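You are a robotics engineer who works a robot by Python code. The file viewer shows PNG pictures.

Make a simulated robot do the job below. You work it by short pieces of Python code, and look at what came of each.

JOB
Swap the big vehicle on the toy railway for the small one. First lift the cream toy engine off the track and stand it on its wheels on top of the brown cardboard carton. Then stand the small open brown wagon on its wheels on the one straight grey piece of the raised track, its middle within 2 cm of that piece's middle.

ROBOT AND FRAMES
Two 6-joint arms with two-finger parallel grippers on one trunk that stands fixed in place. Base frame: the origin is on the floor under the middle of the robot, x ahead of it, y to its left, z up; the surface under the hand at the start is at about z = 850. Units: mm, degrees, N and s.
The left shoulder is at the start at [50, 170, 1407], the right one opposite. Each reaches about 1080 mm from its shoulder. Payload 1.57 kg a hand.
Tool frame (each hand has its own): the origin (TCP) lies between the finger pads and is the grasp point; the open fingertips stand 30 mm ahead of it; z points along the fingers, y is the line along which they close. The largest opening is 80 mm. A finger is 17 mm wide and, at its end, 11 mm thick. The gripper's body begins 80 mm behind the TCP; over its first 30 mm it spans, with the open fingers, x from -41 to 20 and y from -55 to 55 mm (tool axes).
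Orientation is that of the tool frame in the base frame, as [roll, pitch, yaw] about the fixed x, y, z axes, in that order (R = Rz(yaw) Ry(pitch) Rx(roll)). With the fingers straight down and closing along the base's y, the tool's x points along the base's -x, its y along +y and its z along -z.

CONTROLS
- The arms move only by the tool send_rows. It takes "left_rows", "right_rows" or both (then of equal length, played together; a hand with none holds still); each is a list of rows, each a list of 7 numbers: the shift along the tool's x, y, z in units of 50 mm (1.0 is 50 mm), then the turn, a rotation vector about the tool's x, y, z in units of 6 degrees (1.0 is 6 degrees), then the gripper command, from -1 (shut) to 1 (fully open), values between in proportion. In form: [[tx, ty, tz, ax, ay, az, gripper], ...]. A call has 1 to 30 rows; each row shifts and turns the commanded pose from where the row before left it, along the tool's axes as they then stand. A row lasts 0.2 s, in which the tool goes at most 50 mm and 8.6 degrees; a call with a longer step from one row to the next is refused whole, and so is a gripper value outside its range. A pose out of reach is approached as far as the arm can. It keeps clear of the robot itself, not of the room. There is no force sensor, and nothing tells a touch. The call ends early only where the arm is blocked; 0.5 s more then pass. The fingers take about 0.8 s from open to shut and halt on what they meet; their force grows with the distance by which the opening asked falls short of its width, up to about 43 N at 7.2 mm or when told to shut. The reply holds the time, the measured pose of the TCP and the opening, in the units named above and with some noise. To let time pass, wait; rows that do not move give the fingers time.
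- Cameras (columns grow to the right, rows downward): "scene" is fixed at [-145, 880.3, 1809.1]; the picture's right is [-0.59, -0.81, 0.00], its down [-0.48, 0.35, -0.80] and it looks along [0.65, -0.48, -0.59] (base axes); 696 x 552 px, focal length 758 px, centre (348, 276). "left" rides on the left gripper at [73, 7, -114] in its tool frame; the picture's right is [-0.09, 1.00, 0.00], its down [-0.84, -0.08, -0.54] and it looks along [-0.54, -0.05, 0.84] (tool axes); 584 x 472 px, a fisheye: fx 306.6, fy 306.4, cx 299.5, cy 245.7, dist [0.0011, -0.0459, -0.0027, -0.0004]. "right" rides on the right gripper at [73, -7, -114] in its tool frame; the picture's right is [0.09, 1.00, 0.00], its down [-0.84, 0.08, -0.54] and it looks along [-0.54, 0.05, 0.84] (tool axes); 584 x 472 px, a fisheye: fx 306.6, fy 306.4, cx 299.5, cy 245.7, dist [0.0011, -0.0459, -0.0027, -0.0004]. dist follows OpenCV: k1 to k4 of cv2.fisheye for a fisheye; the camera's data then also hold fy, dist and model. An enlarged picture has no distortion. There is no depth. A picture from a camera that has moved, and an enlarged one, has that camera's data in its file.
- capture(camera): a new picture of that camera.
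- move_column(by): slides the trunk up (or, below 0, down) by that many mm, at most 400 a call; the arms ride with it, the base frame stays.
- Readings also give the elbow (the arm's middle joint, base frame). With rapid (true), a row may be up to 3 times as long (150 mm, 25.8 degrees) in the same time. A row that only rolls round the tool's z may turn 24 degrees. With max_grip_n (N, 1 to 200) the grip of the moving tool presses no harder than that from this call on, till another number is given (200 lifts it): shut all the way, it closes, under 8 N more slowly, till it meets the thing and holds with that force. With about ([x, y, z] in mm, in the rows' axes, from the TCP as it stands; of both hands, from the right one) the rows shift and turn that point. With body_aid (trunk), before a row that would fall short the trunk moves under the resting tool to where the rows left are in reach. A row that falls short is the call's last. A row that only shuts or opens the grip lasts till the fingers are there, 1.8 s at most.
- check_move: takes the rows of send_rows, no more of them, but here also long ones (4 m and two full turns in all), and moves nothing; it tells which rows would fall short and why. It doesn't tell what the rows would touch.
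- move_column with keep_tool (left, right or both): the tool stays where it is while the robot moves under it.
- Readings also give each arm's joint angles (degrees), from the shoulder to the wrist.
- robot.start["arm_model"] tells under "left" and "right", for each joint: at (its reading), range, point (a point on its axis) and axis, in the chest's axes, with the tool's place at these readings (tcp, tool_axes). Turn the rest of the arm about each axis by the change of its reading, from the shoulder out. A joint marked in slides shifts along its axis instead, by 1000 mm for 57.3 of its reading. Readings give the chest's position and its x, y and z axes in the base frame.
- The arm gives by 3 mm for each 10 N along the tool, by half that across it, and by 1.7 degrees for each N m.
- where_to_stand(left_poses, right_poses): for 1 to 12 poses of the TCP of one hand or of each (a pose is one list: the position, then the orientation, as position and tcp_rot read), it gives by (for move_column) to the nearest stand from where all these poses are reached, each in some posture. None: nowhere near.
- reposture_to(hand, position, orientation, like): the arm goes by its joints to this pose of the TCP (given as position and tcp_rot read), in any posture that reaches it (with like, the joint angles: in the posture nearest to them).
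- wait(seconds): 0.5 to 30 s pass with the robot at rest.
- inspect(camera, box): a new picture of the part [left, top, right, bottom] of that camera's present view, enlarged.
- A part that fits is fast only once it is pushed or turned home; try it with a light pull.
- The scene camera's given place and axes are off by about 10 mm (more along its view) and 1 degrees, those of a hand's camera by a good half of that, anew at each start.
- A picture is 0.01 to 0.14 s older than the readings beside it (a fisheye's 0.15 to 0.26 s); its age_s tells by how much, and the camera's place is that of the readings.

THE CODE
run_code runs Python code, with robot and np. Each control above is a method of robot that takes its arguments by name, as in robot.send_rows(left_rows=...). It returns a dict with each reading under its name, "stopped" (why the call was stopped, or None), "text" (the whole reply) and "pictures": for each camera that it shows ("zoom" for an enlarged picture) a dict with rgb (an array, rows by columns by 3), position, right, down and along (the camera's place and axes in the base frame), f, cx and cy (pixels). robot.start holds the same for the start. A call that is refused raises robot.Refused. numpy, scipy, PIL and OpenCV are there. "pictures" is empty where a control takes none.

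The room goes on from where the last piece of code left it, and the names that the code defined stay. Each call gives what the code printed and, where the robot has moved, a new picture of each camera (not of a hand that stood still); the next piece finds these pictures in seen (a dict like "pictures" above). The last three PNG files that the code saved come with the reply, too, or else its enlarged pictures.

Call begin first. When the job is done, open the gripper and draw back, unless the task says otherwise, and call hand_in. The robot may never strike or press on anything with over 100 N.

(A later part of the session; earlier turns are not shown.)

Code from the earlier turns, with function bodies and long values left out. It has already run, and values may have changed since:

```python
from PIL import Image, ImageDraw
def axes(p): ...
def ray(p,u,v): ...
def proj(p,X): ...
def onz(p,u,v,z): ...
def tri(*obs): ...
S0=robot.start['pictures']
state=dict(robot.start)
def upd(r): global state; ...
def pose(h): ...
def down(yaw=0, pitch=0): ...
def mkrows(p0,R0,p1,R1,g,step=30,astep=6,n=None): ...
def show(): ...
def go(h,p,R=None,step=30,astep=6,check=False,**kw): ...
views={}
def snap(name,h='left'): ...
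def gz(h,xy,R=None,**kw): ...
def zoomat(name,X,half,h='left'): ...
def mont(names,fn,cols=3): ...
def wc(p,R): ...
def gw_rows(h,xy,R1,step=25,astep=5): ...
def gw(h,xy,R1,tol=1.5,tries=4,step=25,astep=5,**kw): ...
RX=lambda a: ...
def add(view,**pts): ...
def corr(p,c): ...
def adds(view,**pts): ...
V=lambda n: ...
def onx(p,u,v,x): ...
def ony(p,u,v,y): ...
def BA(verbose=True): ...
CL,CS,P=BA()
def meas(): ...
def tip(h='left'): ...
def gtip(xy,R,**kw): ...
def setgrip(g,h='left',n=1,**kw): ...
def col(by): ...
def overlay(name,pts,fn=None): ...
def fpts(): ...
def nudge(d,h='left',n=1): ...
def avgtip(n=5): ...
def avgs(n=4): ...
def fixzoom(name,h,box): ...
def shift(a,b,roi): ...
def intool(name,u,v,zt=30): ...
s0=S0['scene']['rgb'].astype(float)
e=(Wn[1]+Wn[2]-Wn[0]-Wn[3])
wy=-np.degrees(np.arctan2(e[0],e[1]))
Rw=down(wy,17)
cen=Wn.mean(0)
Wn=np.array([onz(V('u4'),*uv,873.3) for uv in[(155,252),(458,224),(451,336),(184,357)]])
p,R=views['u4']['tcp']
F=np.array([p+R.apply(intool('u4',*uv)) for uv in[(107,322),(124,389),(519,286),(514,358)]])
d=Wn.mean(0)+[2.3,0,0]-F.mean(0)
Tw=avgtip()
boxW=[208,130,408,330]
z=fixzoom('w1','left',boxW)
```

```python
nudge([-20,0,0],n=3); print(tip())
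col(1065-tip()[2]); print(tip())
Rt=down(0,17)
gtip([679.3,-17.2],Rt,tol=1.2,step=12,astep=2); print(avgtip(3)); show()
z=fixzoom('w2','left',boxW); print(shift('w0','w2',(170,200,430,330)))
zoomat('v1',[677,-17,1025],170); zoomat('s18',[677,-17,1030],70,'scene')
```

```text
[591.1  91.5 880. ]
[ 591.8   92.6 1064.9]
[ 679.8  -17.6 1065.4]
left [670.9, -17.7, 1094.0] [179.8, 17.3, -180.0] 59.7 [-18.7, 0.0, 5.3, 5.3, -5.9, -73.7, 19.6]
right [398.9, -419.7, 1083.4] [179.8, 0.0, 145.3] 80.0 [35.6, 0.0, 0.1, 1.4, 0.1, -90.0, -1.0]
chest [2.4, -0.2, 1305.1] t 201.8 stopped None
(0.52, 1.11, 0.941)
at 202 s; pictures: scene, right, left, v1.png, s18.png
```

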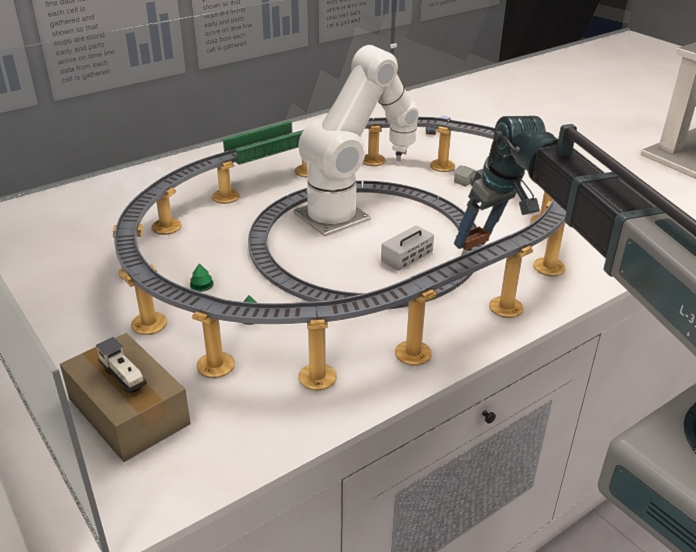

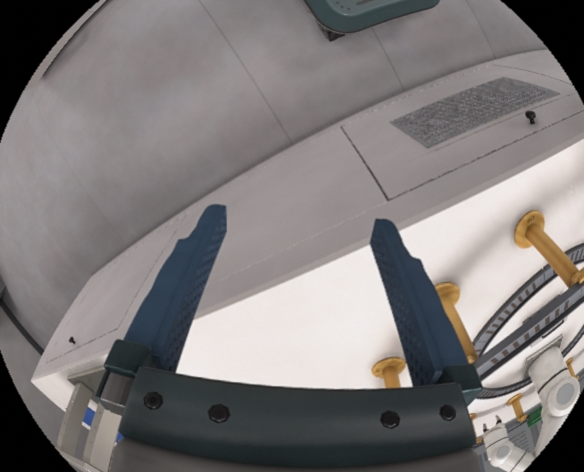

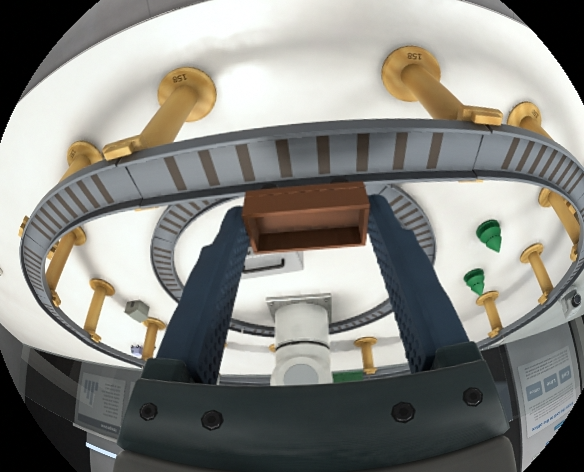

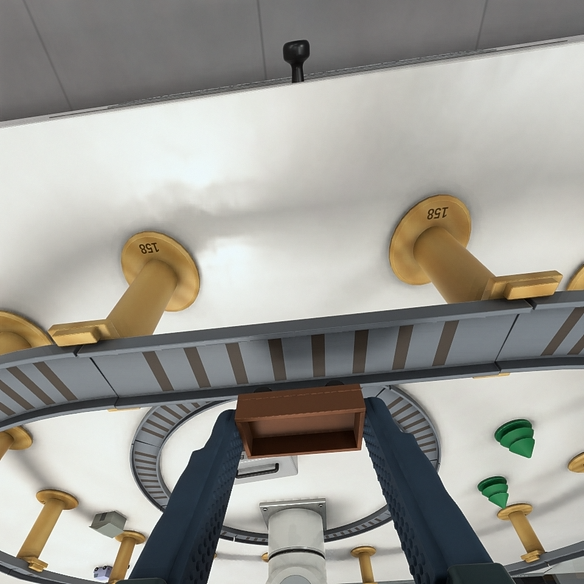

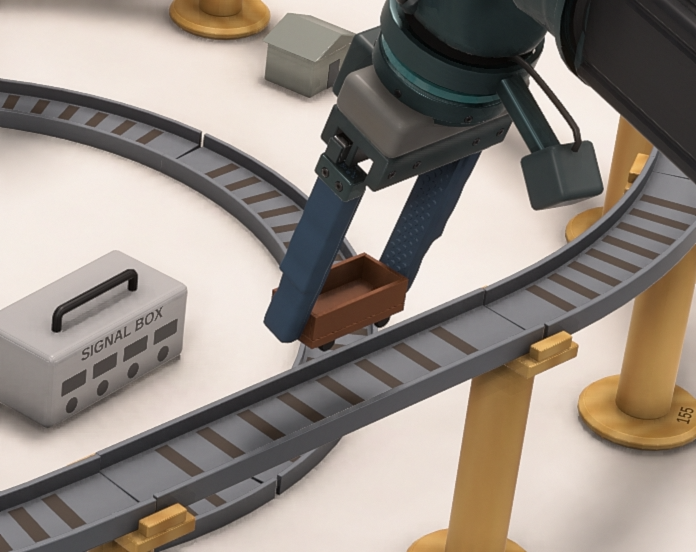

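```python
col(1037-tip()[2]); print(avgtip(3)); show()
z=fixzoom('w3','left',boxW); z['tcp']=pose('left')
zoomat('s19',[677,-17,1025],35,'scene')
Image.fromarray(views['w3']['rgb']).resize((1168,1168),Image.LANCZOS).save('w3.png')
```

```text
[ 679.5  -16.8 1037.5]
left [670.6, -16.9, 1066.1] [179.8, 17.3, -180.0] 59.7 [-18.7, 0.0, 5.3, 5.3, -5.9, -73.6, 19.6]
right [399.5, -420.2, 1055.7] [179.8, 0.0, 145.3] 80.0 [35.6, 0.0, 0.2, 1.5, 0.1, -90.0, -1.0]
chest [1.2, -1.0, 1276.7] t 204.9 stopped None
at 205 s; pictures: scene, right, left, s19.png, w3.png
```

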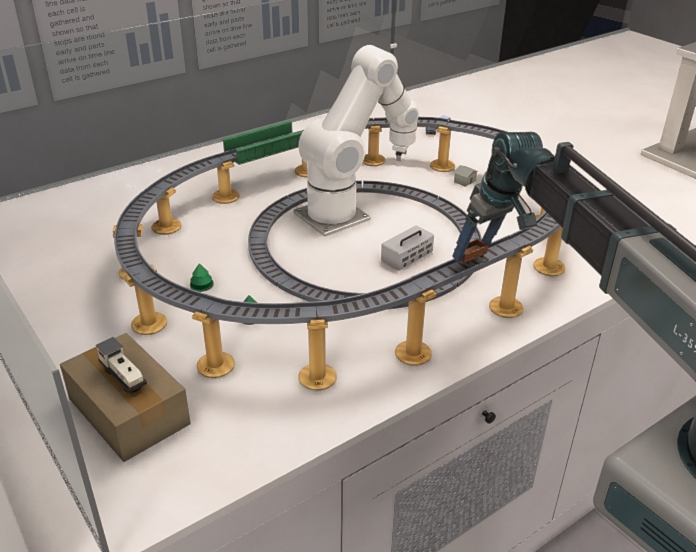

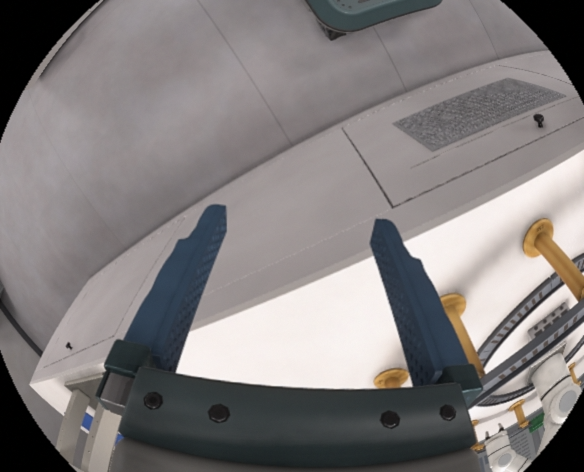

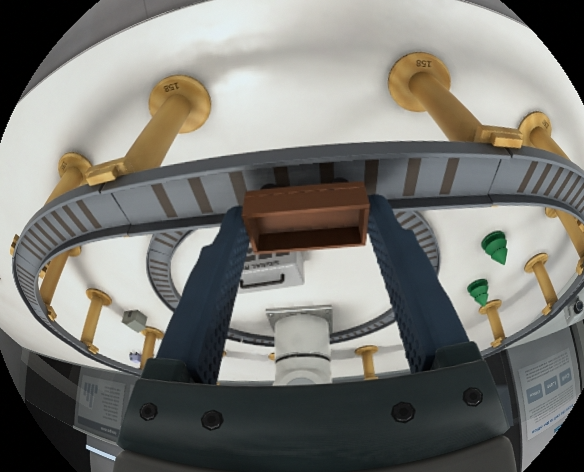

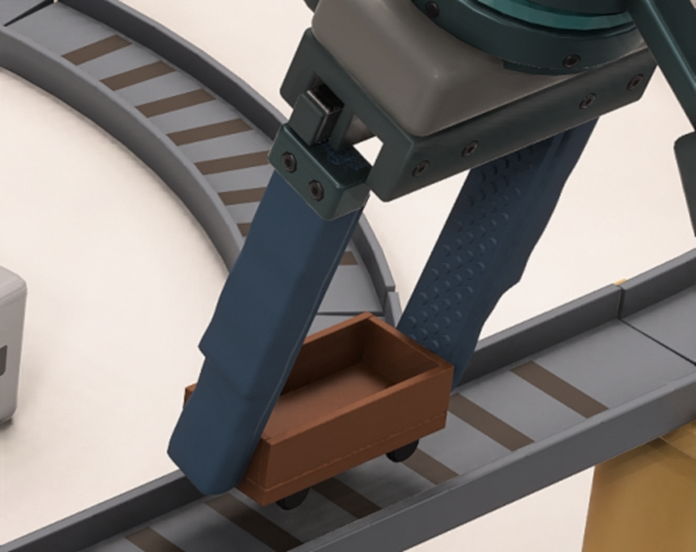

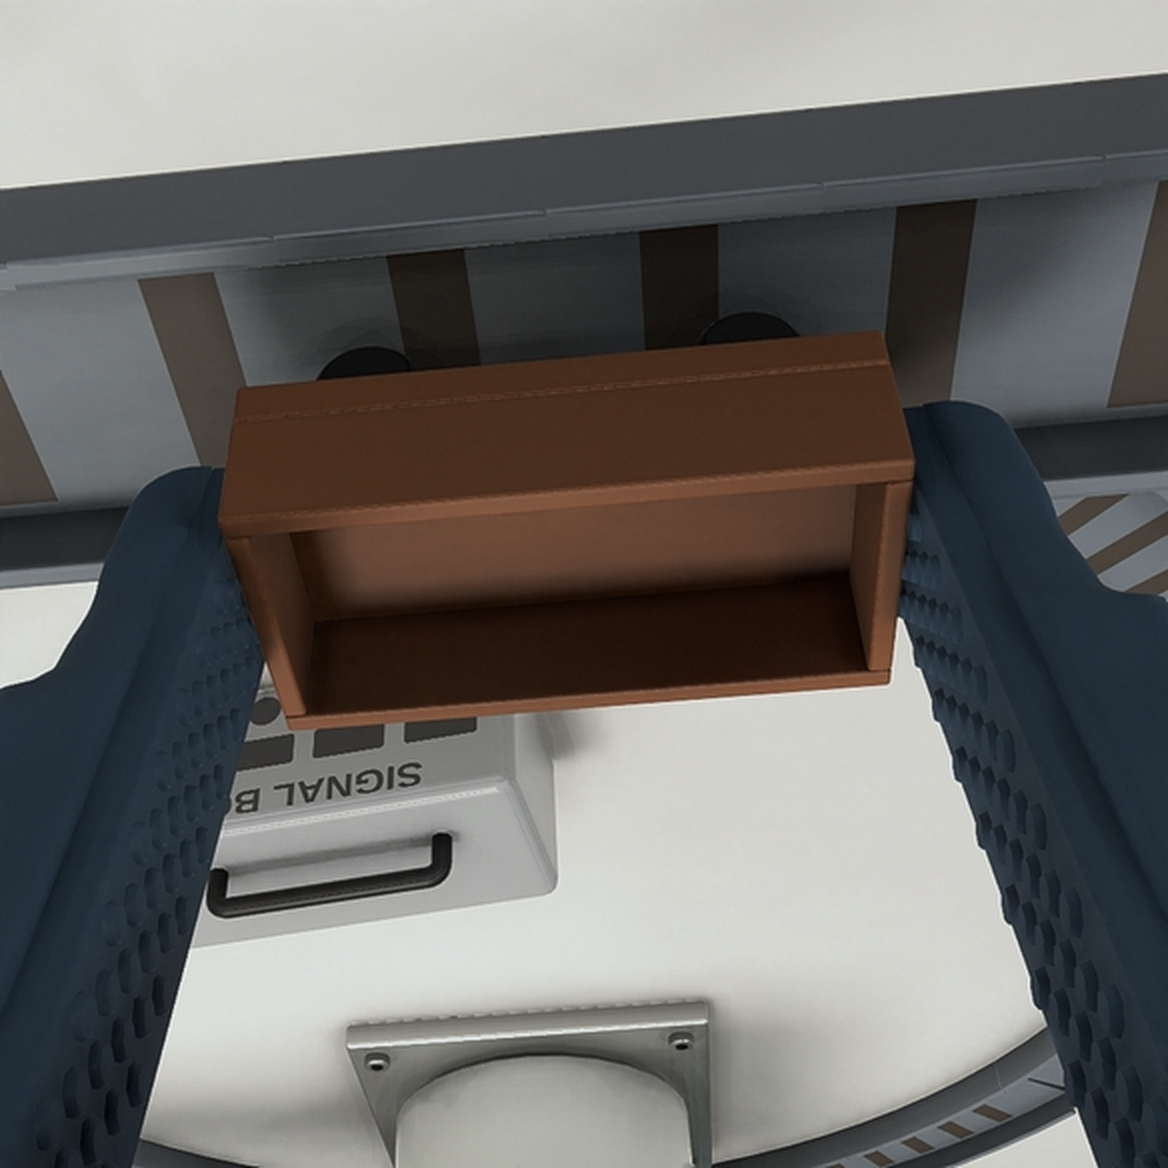

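```python
w=V('w3'); sv=V('s19')
for nm,a,b in[('W1',(219,524),(454,367)),('W2',(915,462),(268,446)),('W4',(289,730),(366,312))]: print(nm,tri((w,a[0]/2,a[1]/2),(sv,*b)))
zr=873.3+(1037.5-860.5)
print([onz(w,u/2,v/2,zr) for u,v in[(219,524),(915,462),(891,683),(289,730)]])
print('near wall top outer',[onz(w,u/2,v/2,1020.3) for u,v in[(5,263),(1160,151)]])
print('near wall top inner',[onz(w,u/2,v/2,1020.3) for u,v in[(20,286),(1160,180)]])
print('far wall outer',[onz(w,u/2,v/2,1020.3) for u,v in[(50,585),(1100,495)]])
print('far wall foot',[onz(w,u/2,v/2,1012) for u,v in[(50,514),(1100,423)]])
print('sleeper far end',tri((w,55/2,499/2),(sv,471,372+0)) if 0 else '', onz(w,55/2,499/2,1012),onz(w,1109/2,406/2,1012))
print('scene sleepers',onz(sv,511,369,1012),onz(sv,530,360,1012))
print('wheel bottom',onx(sv,400,462,664.5),onx(sv,291,511,664.5))
```

```text
W1 (array([ 662.3,  -47.5, 1049.8]), array([0., 0.]))
W2 (array([ 662.1,   13.1, 1050. ]), array([0.2, 0.2]))
W4 (array([ 692.5,  -47.6, 1049.6]), array([0.1, 0.1]))
[array([ 661.8,  -47.3, 1050.3]), array([ 661.6,   12.9, 1050.3]), array([ 691.6,   13.2, 1050.3]), array([ 691.5,  -47.4, 1050.3])]
near wall top outer [array([ 653.9,  -69.2, 1020.3]), array([ 653.8,   39.9, 1020.3])]
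near wall top inner [array([ 656.7,  -68.6, 1020.3]), array([ 657. ,   40.5, 1020.3])]
far wall outer [array([ 698.4,  -79.4, 1020.3]), array([ 698.3,   42.1, 1020.3])]
far wall foot [array([ 695. ,  -79.6, 1012. ]), array([ 695.1,   43.5, 1012. ])]
sleeper far end  [ 692.6  -78.2 1012. ] [ 692.6   44.1 1012. ]
scene sleepers [ 693.7 -104.2 1012. ] [ 694.  -111.1 1012. ]
wheel bottom [ 664.5  -35.4 1026. ] [ 664.5    0.3 1025.6]
at 205 s; pictures: none, as the robot has not moved
```

```python
col(-10); T,C,J=avgs(3); print(T)
u,v=proj(corr(S0['scene'],CS),[677,-17,1025]); boxS=[int(u-32),int(v-25),int(u+32),int(v+25)]
fixzoom('se0','scene',boxS); fixzoom('le0','left',boxW)
for k in range(3):
    col(-1.7); T,C,J=avgs(3)
    fixzoom(f'se{k+1}','scene',boxS); fixzoom(f'le{k+1}','left',boxW)
    a=shift(f'se{k}',f'se{k+1}',(330,260,480,330)); b=shift(f'le{k}',f'le{k+1}',(150,185,430,265))
    print(T,round(C,1),J,a,b)
    if a[1]<3 or abs(b[1])>1: break
mont(['se0',f'se{k+1}','le0',f'le{k+1}'],'m1.png',2)
```

```text
[ 679.3  -18.  1026.5]
[ 678.4  -17.6 1025.6] 1264.8 [-18.7   0.    5.3   5.3  -5.9 -73.6  19.6] (-0.66, 5.13, 0.981) (0.19, 0.02, 0.999)
[ 679.3  -17.8 1023. ] 1262.0 [-18.7   0.    5.3   5.3  -5.9 -73.6  19.6] (21.2, -0.95, 0.913) (0.41, 0.09, 0.995)
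m1.png 696 584
at 213 s; pictures: scene, right, left, m1.png
```

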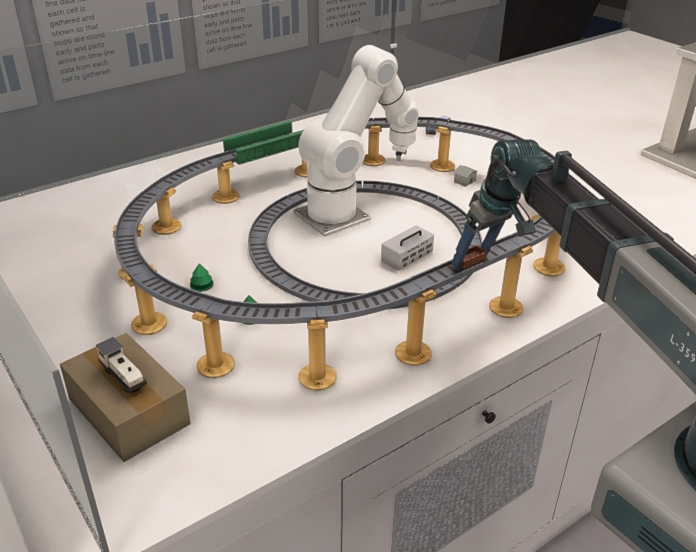

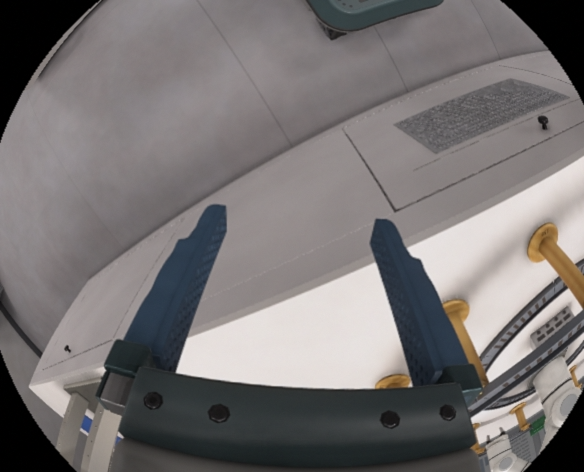

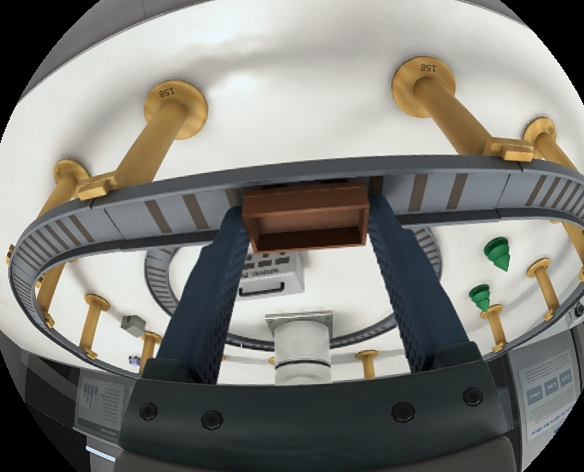

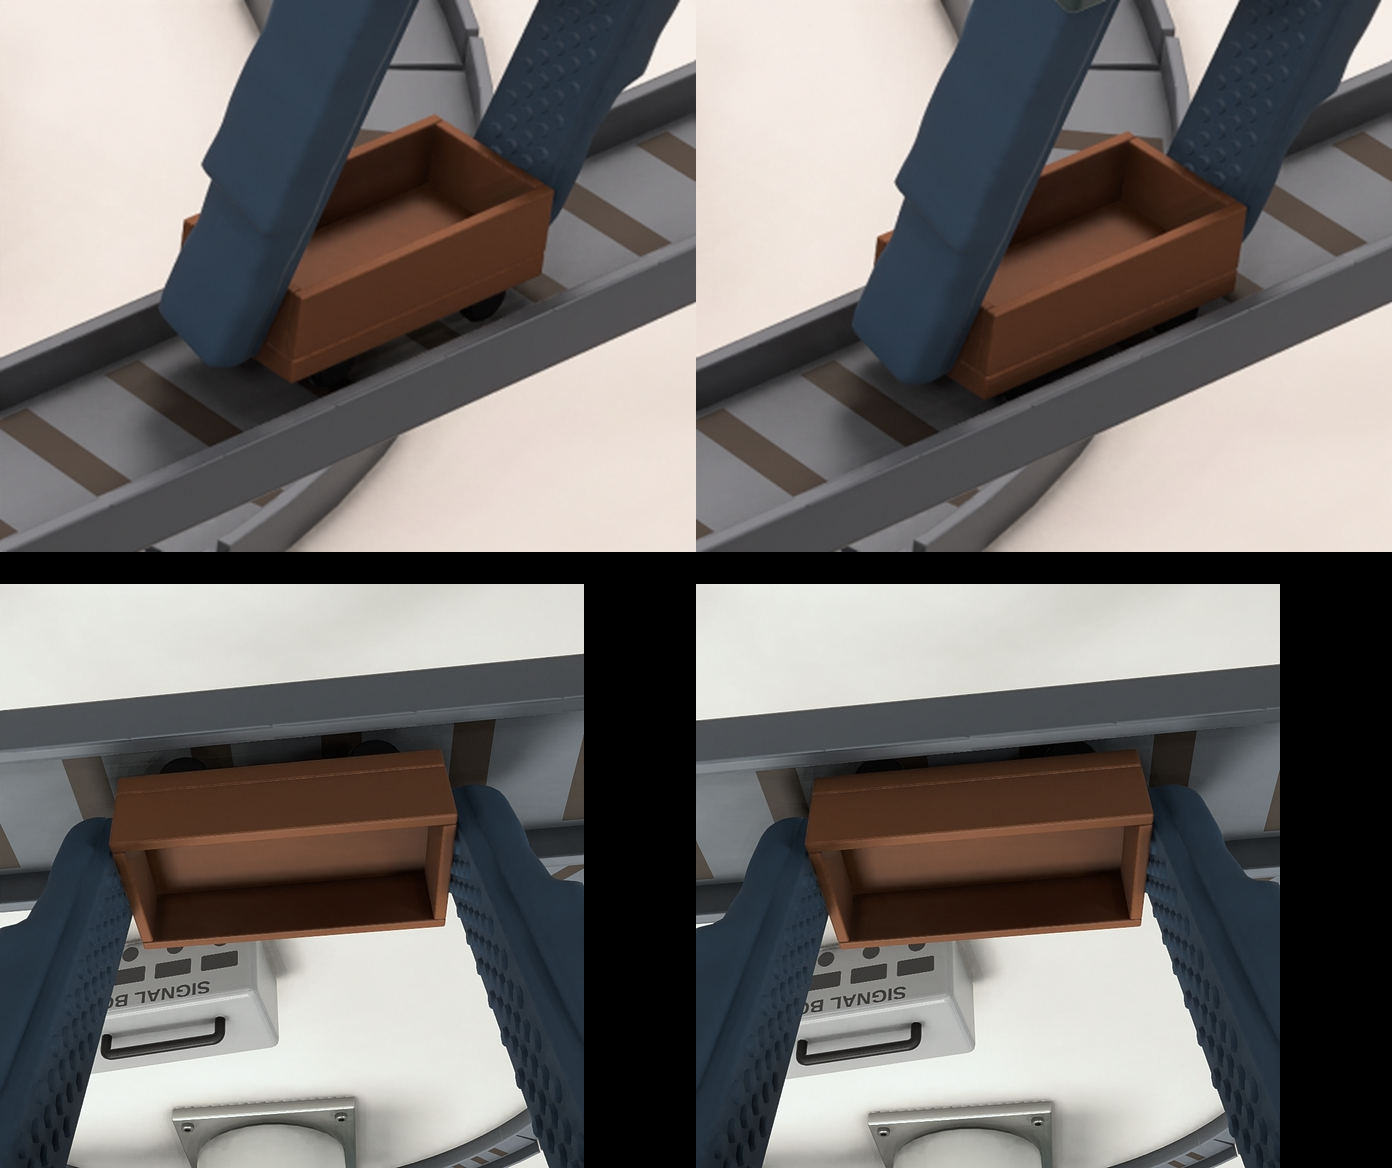

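```python
roiS=(440,175,560,270)
for k in range(2): print(shift(f'se{k}',f'se{k+1}',roiS))
for k in range(2,5):
    col(-1.3); T,C,J=avgs(3)
    fixzoom(f'se{k+1}','scene',boxS); fixzoom(f'le{k+1}','left',boxW)
    a=shift(f'se{k}',f'se{k+1}',roiS); b=shift(f'le{k}',f'le{k+1}',(120,240,450,340))
    print(T,round(C,1),J,a,b)
    if a[1]<3 or abs(b[1])>0.8: break
mont(['se2',f'se{k+1}','le2',f'le{k+1}'],'m1.png',2)
```

```text
(-1.24, 5.82, 0.997)
(-1.78, 10.82, 0.989)
[ 679.9  -18.6 1021.3] 1260.6 [-18.7   0.    5.3   5.3  -5.9 -73.6  19.6] (-0.53, 6.19, 0.996) (0.03, 0.04, 1.0)
[ 679.7  -18.6 1020.8] 1259.6 [-18.7   0.    5.3   5.3  -6.  -73.4  19.7] (1.6, 1.05, 0.996) (0.01, 0.85, 0.997)
m1.png 696 584
at 218 s; pictures: scene, m1.png
```

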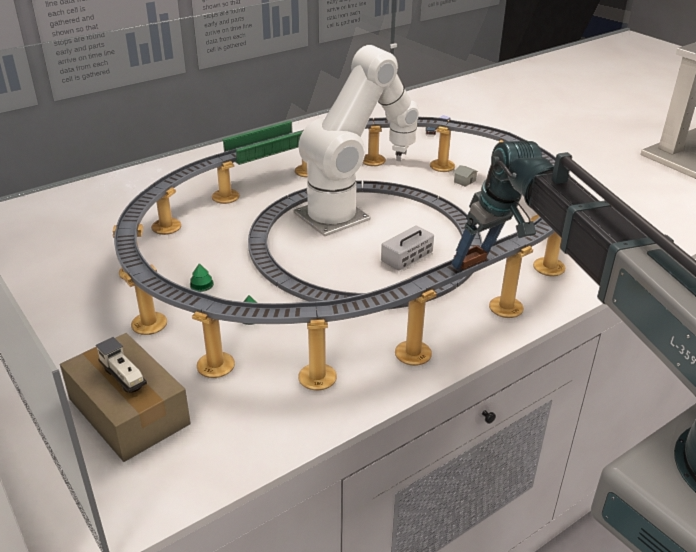

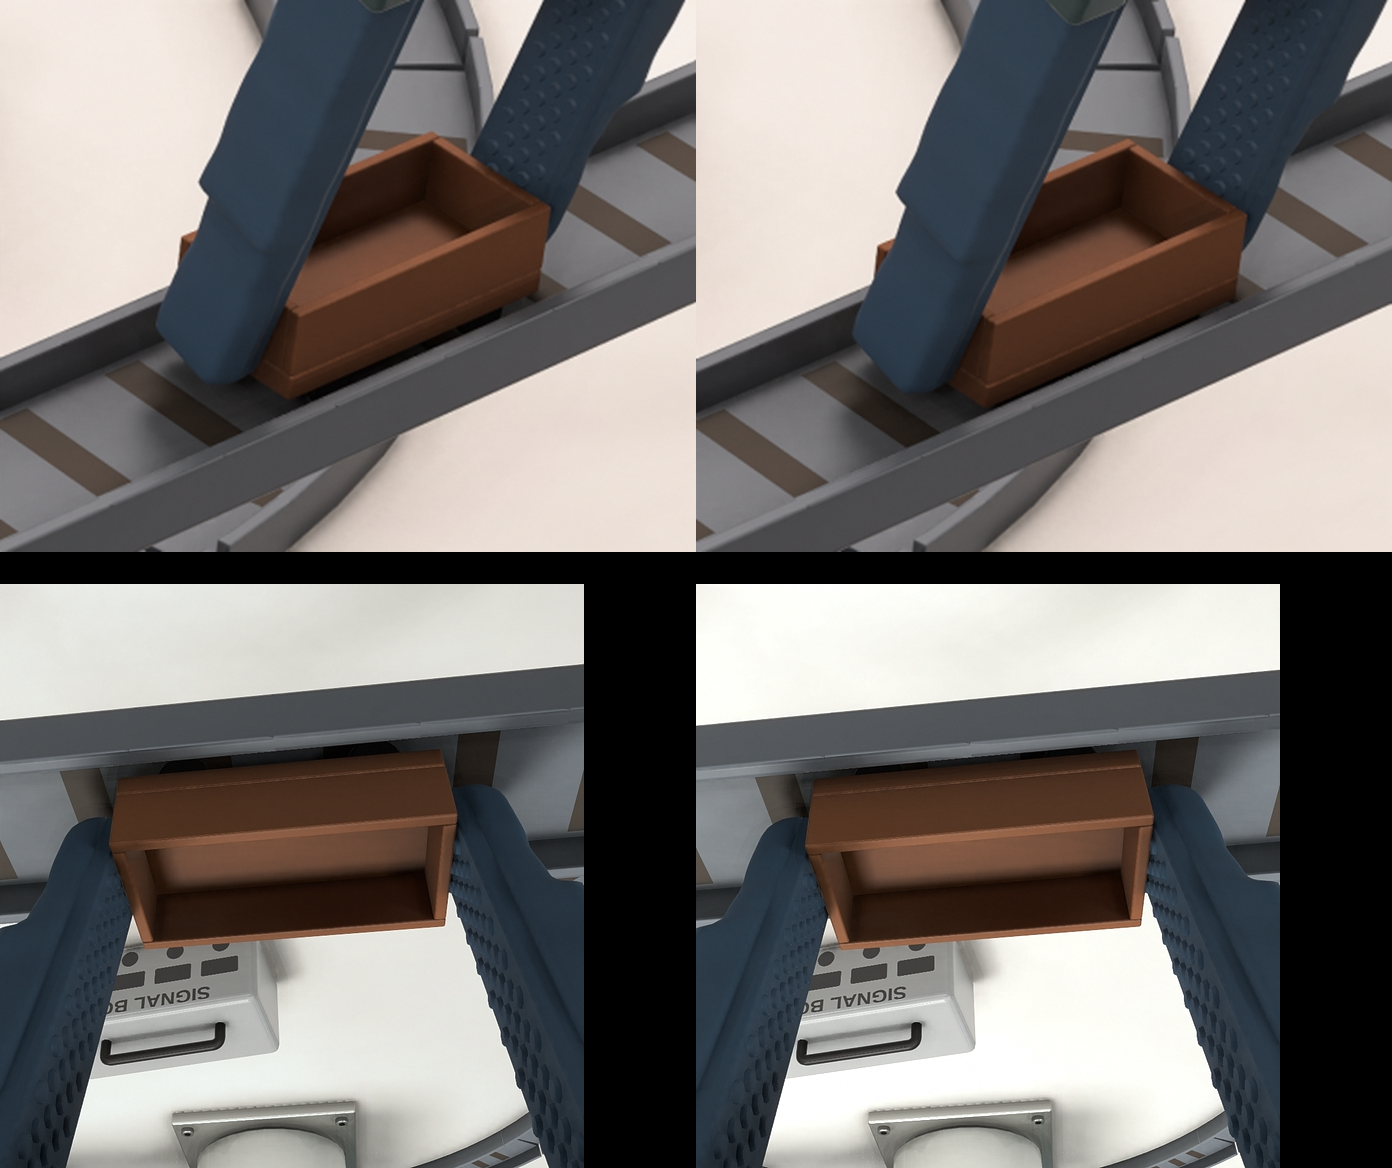

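```python
setgrip(0.62); upd(robot.wait(seconds=0.8)); print(state['left_gripper_width'])
setgrip(1.0); upd(robot.wait(seconds=1.5)); print(state['left_gripper_width'])
fixzoom('sf0','scene',boxS); print(shift('se4','sf0',(440,215,540,290)))
col(30); col(70); print(tip())
fixzoom('sf1','scene',boxS)
mont(['sf0','sf1'],'m1.png',2)
```

```text
64.4
79.7
(-1.14, -1.12, 0.94)
[ 679.5  -17.3 1121.2]
m1.png 696 552
at 226 s; pictures: scene, right, left, m1.png
```

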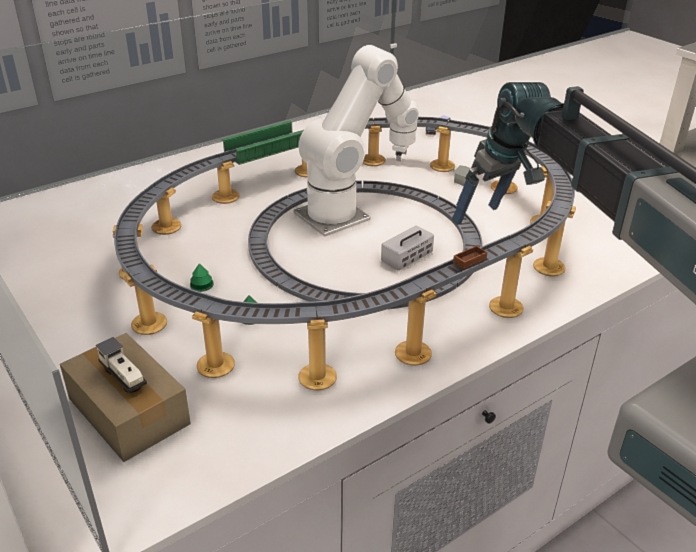

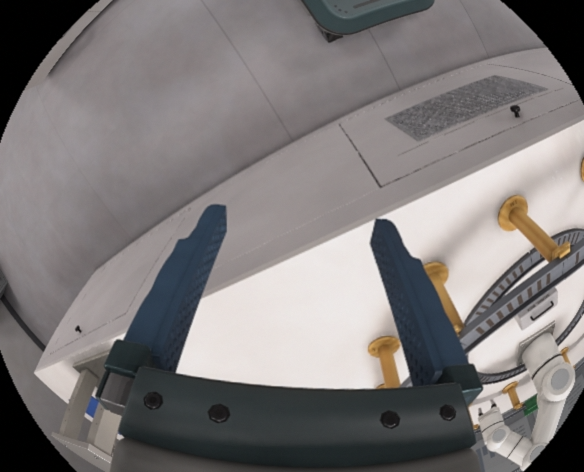

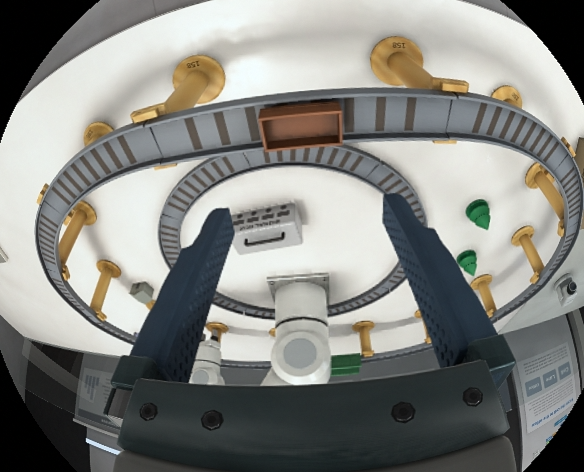

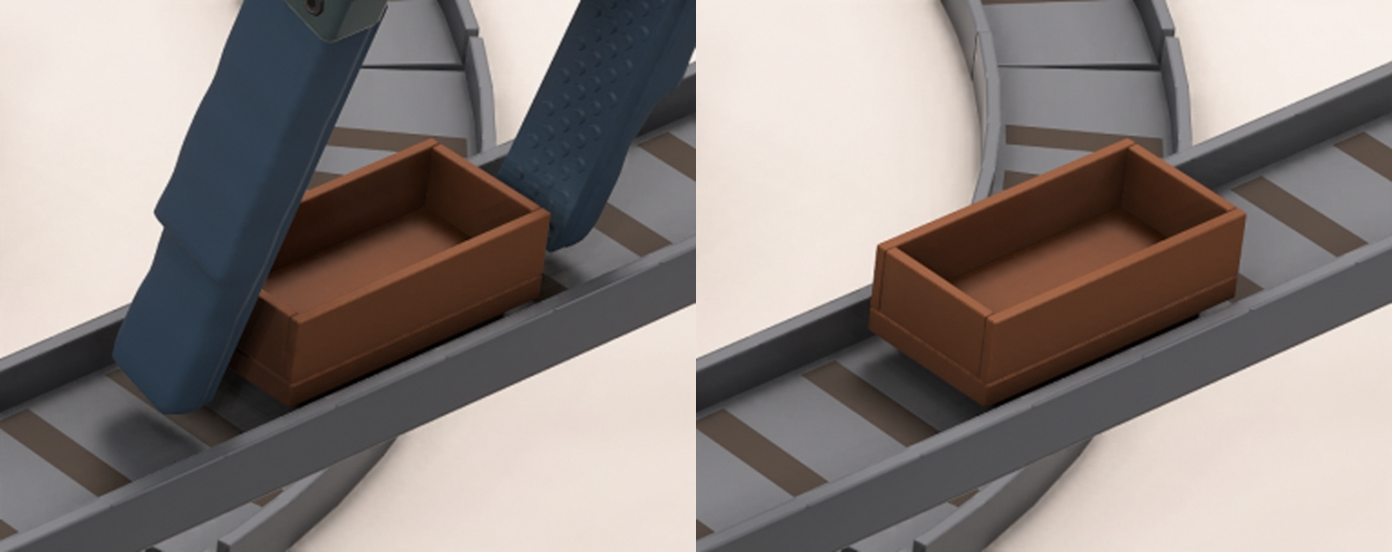

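```python
col(35)
gtip([745,-17],down(0,0),tol=4); zoomat('x1',[677,-17,1020],150)
gtip([520,60],down(0,0),tol=8)
upd(robot.wait(seconds=10))
fixzoom('sf2','scene',boxS); print('wagon drift px',shift('sf1','sf2',(170,130,560,410)))
zoomat('s20',[848,621,940],70,'scene'); print('engine drift px',shift('s9','s20',(230,200,440,430)))
sv=V('sf2'); Wf=np.array([onz(sv,*uv,1035) for uv in[(550,213),(297,324),(182,248),(435,139)]]); print(Wf,Wf.mean(0))
sc=robot.capture(camera='scene')['pictures']['scene']['rgb'].astype(float)
df=np.abs(sc*np.median(s0[330:400,200:400])/np.median(sc[330:400,200:400])-s0).max(2); views['df']={'rgb':np.repeat(np.clip(df*4,0,255).astype(np.uint8)[...,None],3,2)}
mont(['x1','sf2','s20','df'],'m1.png',2); show()
```

```text
["left hand out of reach, approached as far as the arm can: row 7 (row 7: the arm can't take that pose from this posture; short by 12.0 mm and 0.0 degrees)"]
["left hand out of reach, approached as far as the arm can: row 2 (row 2: the arm can't take that pose from this posture; short by 11.0 mm and 0.0 degrees)"]
wagon drift px (-0.34, 0.06, 0.985)
engine drift px (-0.01, -0.01, 0.999)
[[ 662.1  -47.3 1035. ]
 [ 661.9   12.8 1035. ]
 [ 690.8   12.8 1035. ]
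 [ 691.1  -47.7 1035. ]] [ 676.5  -17.4 1035. ]
m1.png 696 584
left [516.8, 61.6, 1174.9] [-179.9, -0.2, -179.6] 79.7 [-12.9, 0.0, 2.3, 2.3, 0.2, -90.1, 13.2]
right [399.0, -418.7, 1174.7] [179.8, 0.0, 145.3] 80.0 [35.6, 0.0, 0.1, 1.4, 0.1, -90.0, -1.0]
chest [1.4, 0.0, 1395.3] t 244.8 stopped None
at 245 s; pictures: scene, right, left, x1.png, s20.png, m1.png
```

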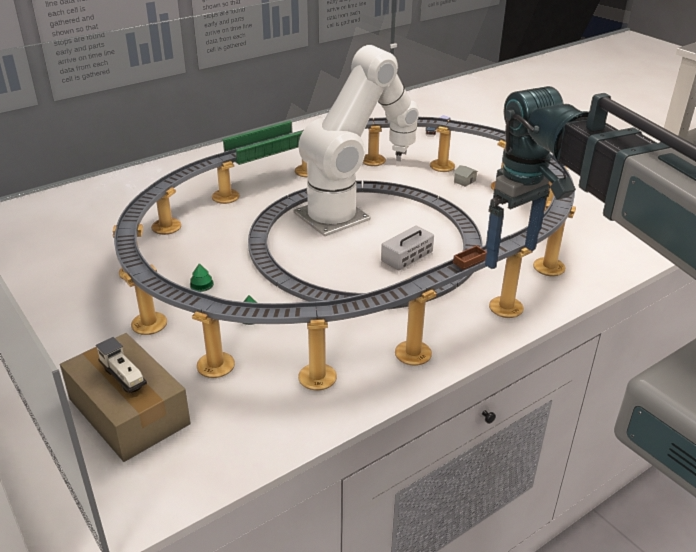

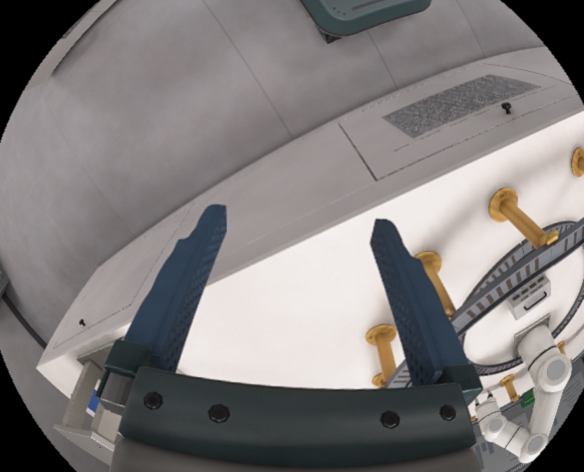

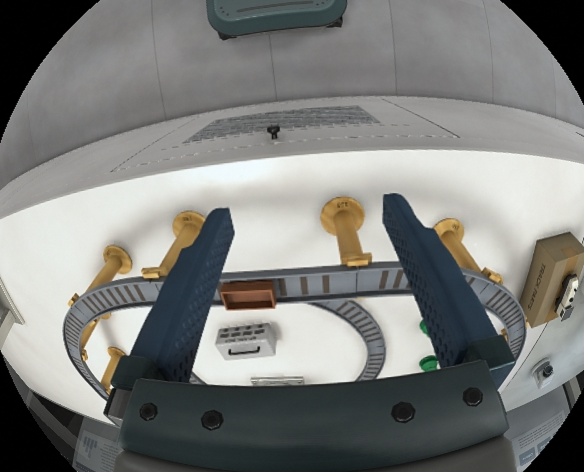

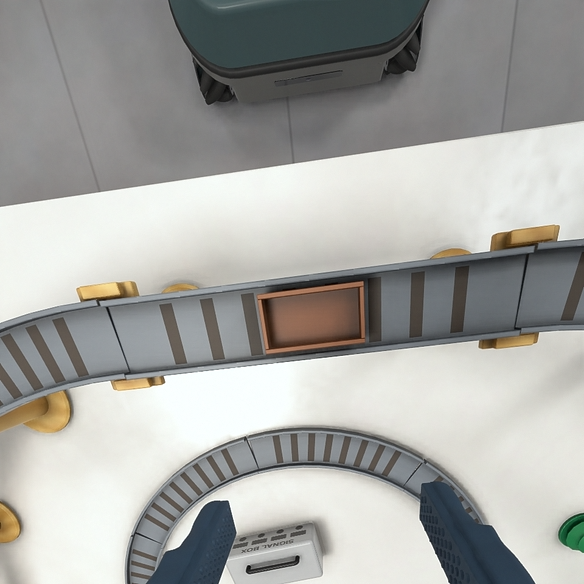

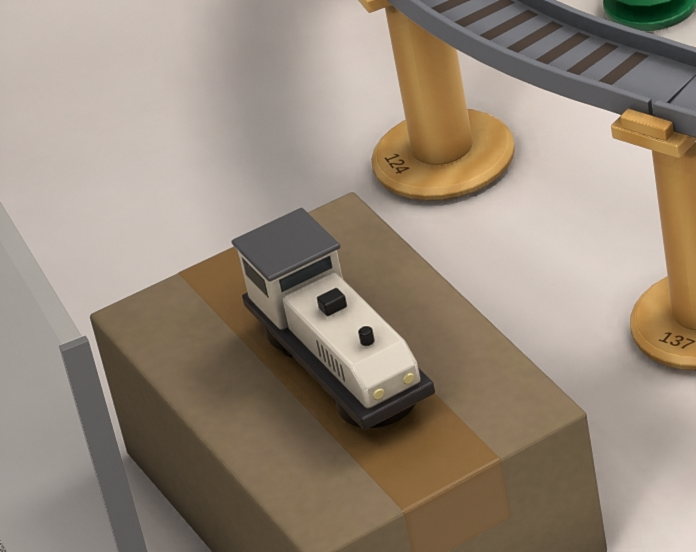

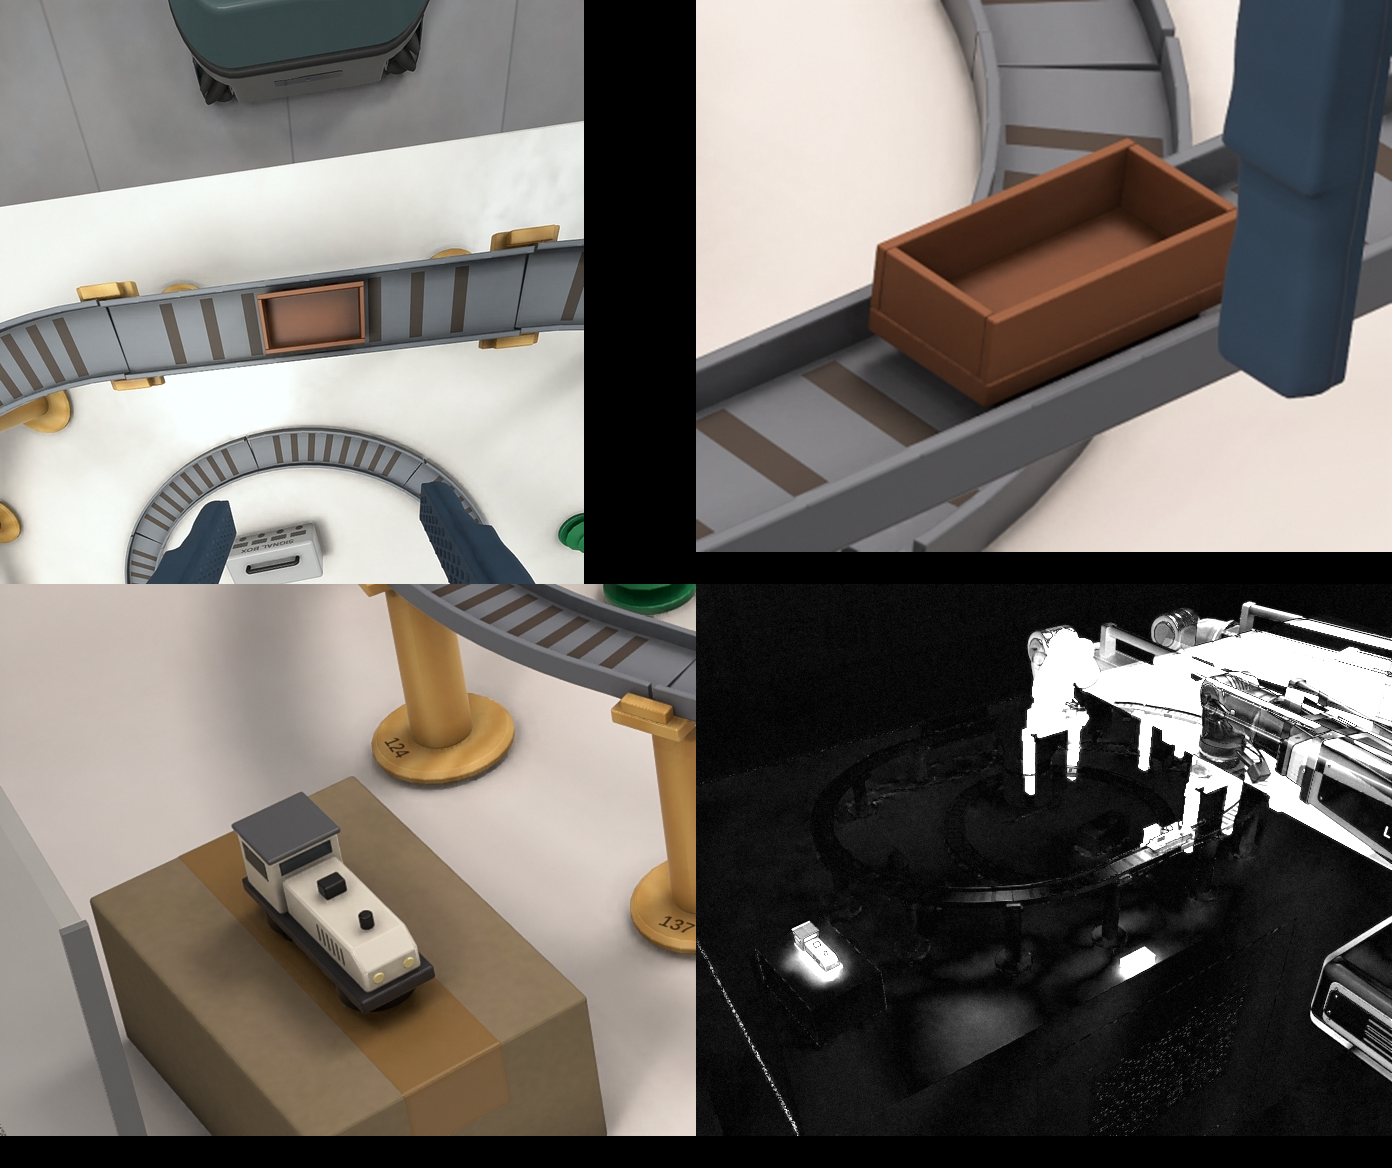

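Request:
hand_in()

```text
Handed in.
```

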